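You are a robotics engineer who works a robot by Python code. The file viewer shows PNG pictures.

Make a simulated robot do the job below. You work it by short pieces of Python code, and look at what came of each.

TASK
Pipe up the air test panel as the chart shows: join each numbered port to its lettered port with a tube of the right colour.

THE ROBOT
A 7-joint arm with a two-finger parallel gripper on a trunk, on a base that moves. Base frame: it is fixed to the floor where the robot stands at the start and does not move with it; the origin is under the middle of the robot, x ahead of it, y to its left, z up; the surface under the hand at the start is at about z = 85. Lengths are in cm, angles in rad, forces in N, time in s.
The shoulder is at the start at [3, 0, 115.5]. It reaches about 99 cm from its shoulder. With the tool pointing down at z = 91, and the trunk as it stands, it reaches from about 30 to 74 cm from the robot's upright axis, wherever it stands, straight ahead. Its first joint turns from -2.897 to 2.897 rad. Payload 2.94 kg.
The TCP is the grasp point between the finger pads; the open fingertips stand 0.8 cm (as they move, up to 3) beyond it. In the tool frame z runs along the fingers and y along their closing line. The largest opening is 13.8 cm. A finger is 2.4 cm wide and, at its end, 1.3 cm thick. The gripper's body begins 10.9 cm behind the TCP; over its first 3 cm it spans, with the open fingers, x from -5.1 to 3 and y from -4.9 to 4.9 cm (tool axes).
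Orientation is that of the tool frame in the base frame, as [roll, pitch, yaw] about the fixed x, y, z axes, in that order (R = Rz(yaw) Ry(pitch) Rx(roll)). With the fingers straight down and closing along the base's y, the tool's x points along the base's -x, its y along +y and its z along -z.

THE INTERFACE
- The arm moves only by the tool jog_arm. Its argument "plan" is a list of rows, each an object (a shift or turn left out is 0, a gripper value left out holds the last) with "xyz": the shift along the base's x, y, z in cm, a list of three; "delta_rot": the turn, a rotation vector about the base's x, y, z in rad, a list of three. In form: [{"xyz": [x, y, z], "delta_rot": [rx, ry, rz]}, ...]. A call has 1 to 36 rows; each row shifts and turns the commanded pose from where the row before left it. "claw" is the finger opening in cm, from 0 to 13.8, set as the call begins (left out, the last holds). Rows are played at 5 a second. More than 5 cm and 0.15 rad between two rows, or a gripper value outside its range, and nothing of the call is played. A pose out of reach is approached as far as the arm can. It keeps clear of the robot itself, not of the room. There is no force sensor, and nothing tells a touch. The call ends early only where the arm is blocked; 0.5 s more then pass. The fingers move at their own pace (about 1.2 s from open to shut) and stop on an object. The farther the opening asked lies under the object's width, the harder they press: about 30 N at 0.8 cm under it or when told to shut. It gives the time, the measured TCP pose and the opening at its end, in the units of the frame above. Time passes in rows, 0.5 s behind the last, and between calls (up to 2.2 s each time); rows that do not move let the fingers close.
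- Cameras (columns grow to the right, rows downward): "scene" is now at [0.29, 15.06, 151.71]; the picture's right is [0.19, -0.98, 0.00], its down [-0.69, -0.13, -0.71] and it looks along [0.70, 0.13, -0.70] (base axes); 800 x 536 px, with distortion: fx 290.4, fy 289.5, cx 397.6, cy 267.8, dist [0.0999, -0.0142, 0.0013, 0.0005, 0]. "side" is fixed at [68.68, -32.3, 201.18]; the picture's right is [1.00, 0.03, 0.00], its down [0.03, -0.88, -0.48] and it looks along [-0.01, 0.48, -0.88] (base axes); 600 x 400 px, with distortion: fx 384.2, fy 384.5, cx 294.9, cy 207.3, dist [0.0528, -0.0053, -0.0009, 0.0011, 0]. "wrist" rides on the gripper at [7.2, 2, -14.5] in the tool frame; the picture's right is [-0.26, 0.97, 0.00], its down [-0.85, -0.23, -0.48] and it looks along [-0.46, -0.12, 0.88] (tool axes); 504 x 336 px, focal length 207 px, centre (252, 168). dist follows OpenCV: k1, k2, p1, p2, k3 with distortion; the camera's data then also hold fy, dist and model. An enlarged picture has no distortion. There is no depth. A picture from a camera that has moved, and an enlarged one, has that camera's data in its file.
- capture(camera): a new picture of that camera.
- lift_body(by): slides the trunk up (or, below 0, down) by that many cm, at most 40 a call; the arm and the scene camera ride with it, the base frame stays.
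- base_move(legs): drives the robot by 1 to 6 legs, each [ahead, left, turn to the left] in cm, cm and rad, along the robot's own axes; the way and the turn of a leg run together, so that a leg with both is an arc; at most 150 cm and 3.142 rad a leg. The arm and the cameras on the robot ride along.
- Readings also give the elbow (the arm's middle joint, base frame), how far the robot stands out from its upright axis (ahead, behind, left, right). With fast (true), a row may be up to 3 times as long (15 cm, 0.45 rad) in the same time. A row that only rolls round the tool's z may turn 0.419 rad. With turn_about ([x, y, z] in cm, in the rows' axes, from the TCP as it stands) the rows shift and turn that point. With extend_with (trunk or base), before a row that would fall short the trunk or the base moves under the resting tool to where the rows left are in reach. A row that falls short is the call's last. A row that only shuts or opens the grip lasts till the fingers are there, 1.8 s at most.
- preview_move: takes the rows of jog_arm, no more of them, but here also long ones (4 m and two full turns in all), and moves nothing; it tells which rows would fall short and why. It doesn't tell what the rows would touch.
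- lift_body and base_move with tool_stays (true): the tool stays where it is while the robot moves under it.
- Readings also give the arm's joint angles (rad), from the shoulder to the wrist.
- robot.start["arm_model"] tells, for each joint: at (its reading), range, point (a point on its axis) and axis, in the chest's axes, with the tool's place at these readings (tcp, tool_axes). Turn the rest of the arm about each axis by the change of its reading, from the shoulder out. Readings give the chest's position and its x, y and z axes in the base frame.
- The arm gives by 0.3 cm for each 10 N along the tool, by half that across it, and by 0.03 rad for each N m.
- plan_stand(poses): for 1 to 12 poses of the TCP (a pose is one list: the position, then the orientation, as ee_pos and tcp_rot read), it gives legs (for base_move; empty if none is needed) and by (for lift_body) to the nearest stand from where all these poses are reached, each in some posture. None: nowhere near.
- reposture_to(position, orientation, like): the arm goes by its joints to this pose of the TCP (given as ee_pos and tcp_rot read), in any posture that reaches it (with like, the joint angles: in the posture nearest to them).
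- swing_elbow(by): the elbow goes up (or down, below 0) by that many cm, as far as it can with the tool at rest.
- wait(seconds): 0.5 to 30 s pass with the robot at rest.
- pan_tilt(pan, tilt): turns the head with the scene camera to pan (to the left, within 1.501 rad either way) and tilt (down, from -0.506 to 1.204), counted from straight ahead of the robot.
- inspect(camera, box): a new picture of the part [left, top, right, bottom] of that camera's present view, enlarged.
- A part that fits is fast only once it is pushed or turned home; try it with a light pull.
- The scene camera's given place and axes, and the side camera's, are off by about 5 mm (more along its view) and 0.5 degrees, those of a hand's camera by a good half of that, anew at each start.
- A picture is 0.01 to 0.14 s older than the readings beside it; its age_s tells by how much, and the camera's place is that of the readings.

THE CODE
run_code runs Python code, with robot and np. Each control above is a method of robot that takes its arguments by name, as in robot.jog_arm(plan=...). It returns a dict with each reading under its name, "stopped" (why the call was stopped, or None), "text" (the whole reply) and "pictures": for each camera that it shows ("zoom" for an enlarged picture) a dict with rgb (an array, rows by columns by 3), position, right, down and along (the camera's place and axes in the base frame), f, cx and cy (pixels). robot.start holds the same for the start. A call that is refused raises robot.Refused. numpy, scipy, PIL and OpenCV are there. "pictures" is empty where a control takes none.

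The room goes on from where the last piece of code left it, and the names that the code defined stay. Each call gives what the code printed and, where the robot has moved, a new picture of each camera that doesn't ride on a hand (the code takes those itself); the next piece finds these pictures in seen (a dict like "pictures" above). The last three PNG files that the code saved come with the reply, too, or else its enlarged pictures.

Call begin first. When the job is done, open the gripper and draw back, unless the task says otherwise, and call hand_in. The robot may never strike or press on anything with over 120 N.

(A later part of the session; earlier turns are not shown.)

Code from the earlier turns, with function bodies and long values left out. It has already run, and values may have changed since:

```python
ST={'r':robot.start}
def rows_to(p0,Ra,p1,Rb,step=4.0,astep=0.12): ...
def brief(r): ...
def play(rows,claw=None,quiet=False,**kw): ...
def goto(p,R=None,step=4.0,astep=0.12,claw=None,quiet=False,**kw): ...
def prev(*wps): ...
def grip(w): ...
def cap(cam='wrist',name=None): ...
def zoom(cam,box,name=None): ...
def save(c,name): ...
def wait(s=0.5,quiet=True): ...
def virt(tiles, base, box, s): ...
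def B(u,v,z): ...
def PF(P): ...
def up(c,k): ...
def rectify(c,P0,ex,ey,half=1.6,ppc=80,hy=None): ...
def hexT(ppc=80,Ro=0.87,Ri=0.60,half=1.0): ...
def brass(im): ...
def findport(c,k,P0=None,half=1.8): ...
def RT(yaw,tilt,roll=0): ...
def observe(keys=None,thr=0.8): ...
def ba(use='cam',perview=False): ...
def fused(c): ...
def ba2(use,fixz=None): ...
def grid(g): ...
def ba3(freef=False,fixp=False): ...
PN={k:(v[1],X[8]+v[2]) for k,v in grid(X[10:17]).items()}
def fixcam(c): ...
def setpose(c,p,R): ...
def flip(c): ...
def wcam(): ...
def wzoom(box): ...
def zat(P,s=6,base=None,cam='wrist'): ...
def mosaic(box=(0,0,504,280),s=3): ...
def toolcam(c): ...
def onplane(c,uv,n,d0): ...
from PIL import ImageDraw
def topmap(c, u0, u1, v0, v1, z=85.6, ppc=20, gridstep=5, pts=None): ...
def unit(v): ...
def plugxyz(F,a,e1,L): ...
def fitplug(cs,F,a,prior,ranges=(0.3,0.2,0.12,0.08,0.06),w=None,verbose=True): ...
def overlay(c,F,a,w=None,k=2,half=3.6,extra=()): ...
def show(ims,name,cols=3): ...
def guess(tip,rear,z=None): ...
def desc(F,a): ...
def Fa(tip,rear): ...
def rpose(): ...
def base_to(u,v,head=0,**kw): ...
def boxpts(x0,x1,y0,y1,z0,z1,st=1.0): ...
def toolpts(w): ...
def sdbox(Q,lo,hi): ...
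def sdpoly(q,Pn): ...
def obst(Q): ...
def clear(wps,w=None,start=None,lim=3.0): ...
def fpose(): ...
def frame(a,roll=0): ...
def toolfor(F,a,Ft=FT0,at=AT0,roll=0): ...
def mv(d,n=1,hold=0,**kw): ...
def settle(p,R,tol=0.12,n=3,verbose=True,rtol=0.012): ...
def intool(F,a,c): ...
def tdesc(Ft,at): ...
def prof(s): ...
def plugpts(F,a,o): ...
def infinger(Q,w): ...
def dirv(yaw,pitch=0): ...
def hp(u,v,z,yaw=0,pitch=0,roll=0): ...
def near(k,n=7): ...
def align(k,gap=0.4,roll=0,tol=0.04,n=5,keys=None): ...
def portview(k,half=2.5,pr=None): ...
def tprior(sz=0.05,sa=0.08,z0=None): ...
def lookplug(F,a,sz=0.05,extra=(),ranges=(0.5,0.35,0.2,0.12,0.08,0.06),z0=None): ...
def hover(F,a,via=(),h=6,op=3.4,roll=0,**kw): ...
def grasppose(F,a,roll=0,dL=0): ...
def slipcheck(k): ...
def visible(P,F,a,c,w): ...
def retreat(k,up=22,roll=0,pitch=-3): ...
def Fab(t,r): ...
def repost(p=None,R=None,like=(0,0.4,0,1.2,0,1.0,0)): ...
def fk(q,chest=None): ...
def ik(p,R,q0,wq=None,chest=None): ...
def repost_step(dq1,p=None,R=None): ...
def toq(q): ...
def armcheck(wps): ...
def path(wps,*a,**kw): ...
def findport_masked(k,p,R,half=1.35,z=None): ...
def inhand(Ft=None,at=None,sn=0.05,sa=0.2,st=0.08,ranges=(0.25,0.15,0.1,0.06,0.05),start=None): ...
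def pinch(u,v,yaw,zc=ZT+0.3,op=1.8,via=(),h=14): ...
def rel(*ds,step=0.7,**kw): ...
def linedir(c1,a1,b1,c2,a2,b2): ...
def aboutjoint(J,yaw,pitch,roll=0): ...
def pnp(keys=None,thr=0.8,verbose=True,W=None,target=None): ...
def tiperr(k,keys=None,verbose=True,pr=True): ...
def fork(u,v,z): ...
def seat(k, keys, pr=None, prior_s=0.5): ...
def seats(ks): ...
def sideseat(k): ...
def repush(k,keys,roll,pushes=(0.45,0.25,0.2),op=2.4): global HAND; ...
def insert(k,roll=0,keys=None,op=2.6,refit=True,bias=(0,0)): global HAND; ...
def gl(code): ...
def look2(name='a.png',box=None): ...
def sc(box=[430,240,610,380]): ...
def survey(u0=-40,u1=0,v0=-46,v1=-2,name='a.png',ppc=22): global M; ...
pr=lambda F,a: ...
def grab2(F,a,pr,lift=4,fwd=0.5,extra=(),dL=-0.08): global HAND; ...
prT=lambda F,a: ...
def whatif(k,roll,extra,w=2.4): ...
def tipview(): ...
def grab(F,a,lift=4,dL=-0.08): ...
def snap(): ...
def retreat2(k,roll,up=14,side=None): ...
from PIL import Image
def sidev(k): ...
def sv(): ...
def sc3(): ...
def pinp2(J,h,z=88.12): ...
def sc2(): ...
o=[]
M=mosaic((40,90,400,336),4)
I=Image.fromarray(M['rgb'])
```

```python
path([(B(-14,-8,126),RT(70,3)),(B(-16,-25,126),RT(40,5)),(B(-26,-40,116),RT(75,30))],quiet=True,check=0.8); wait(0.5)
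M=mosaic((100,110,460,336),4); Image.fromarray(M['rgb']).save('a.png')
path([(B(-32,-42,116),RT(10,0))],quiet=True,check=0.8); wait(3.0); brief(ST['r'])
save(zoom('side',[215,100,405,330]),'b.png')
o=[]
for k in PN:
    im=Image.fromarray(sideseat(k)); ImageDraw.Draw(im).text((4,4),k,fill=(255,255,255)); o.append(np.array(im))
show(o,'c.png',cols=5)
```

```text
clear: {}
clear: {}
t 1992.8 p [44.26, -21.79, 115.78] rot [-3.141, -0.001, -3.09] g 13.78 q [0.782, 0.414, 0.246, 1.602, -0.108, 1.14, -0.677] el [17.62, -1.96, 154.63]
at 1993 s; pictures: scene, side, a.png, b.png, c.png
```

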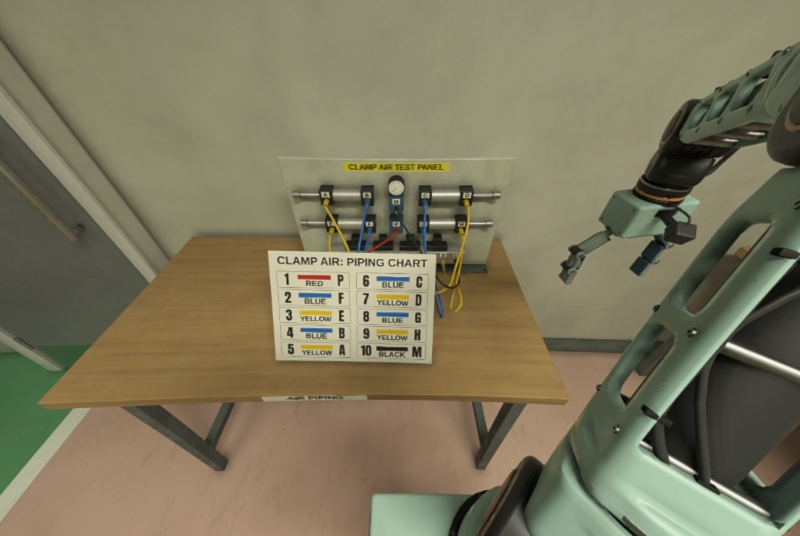

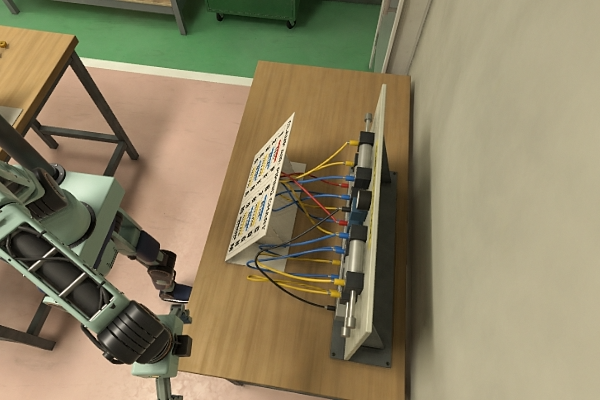

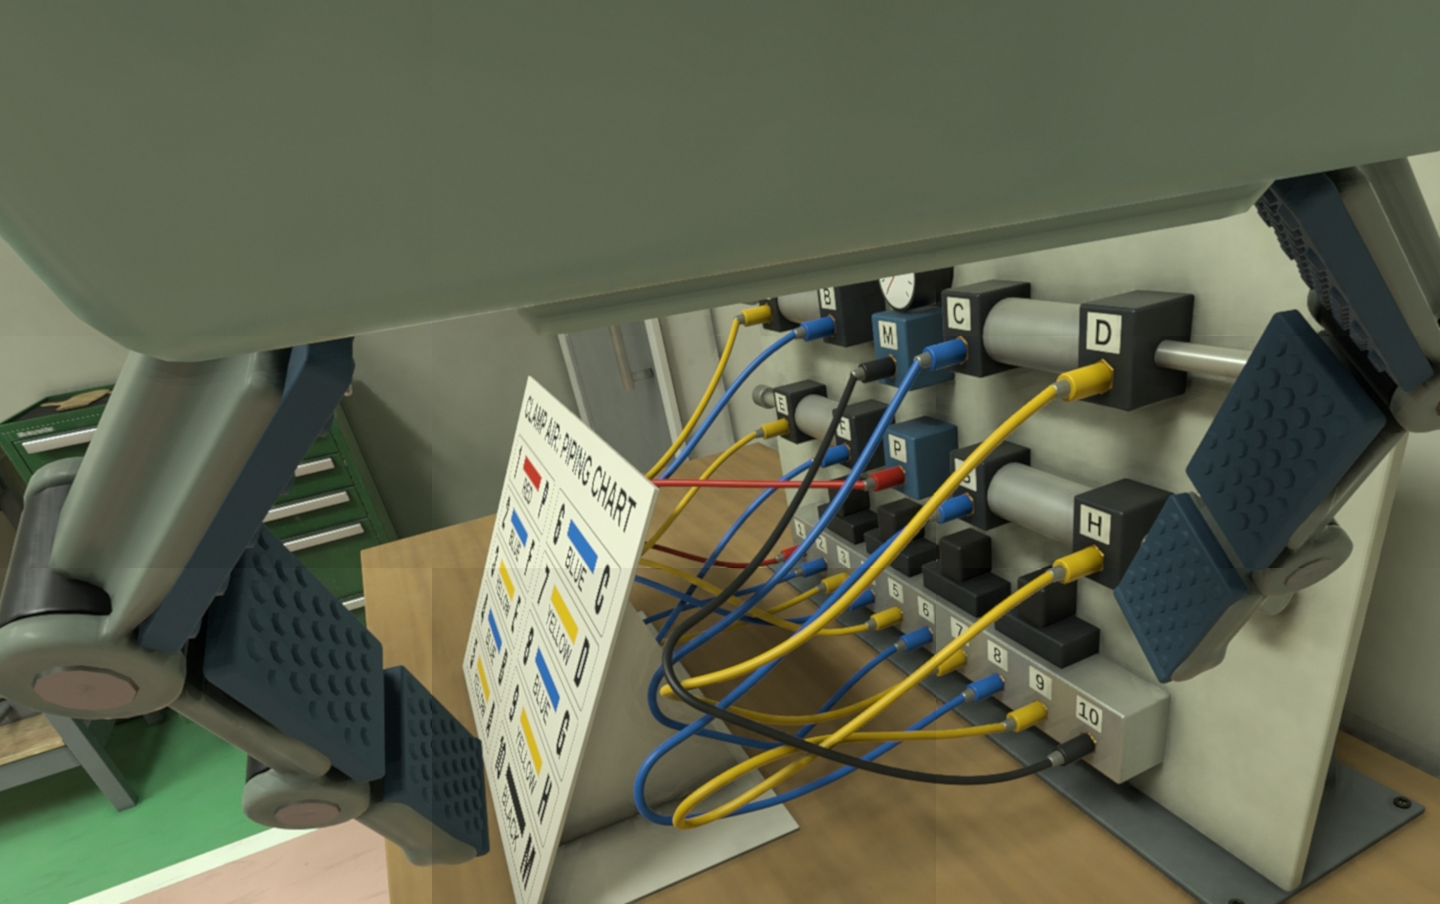

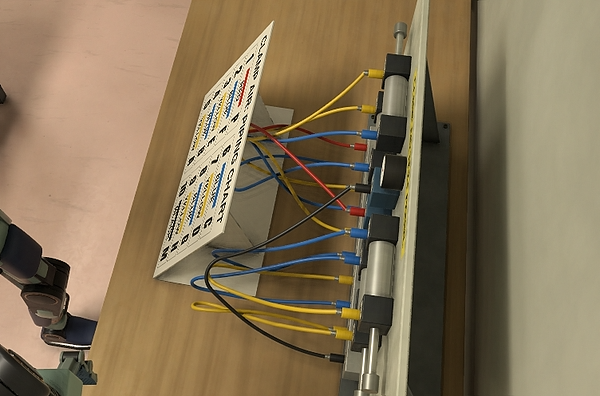

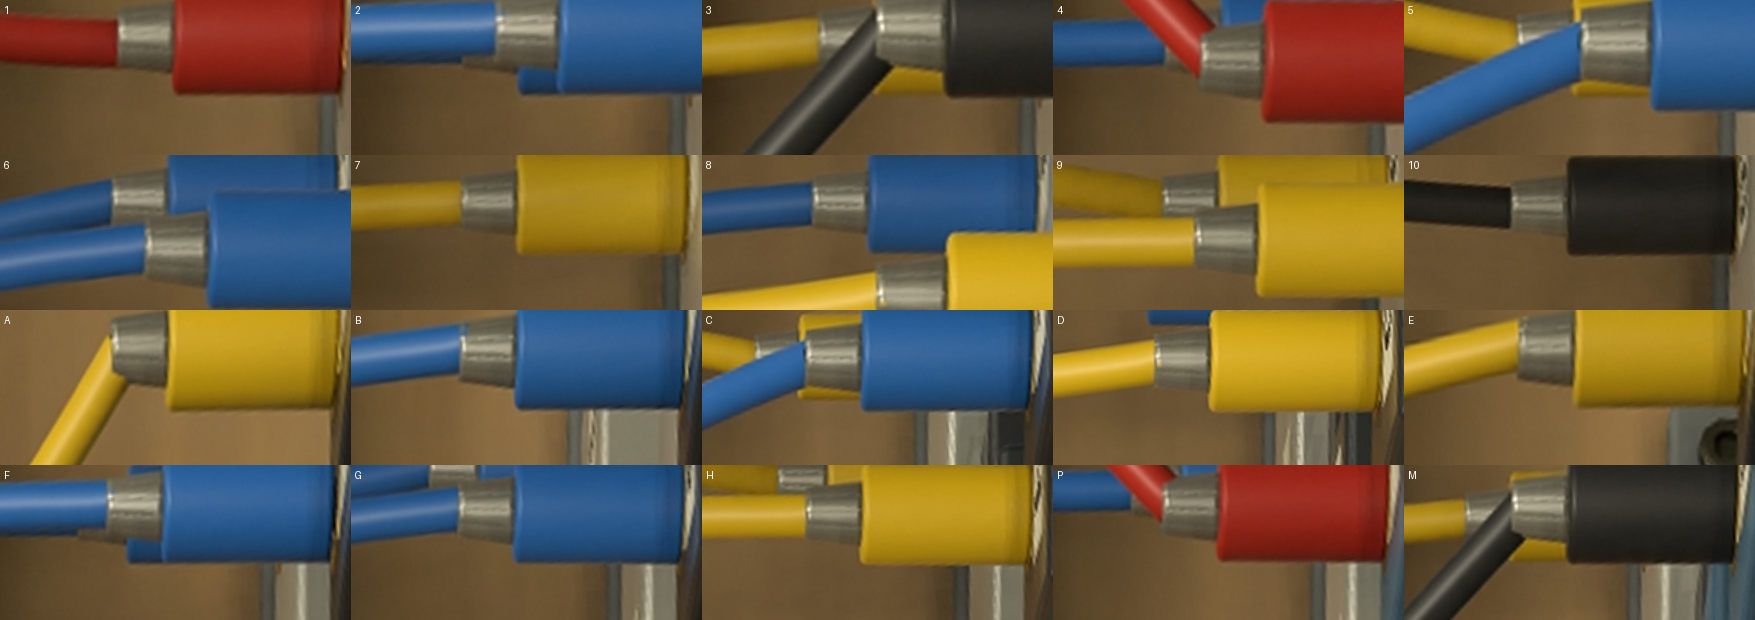

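Request:
hand_in()

```text
Handed in.
```

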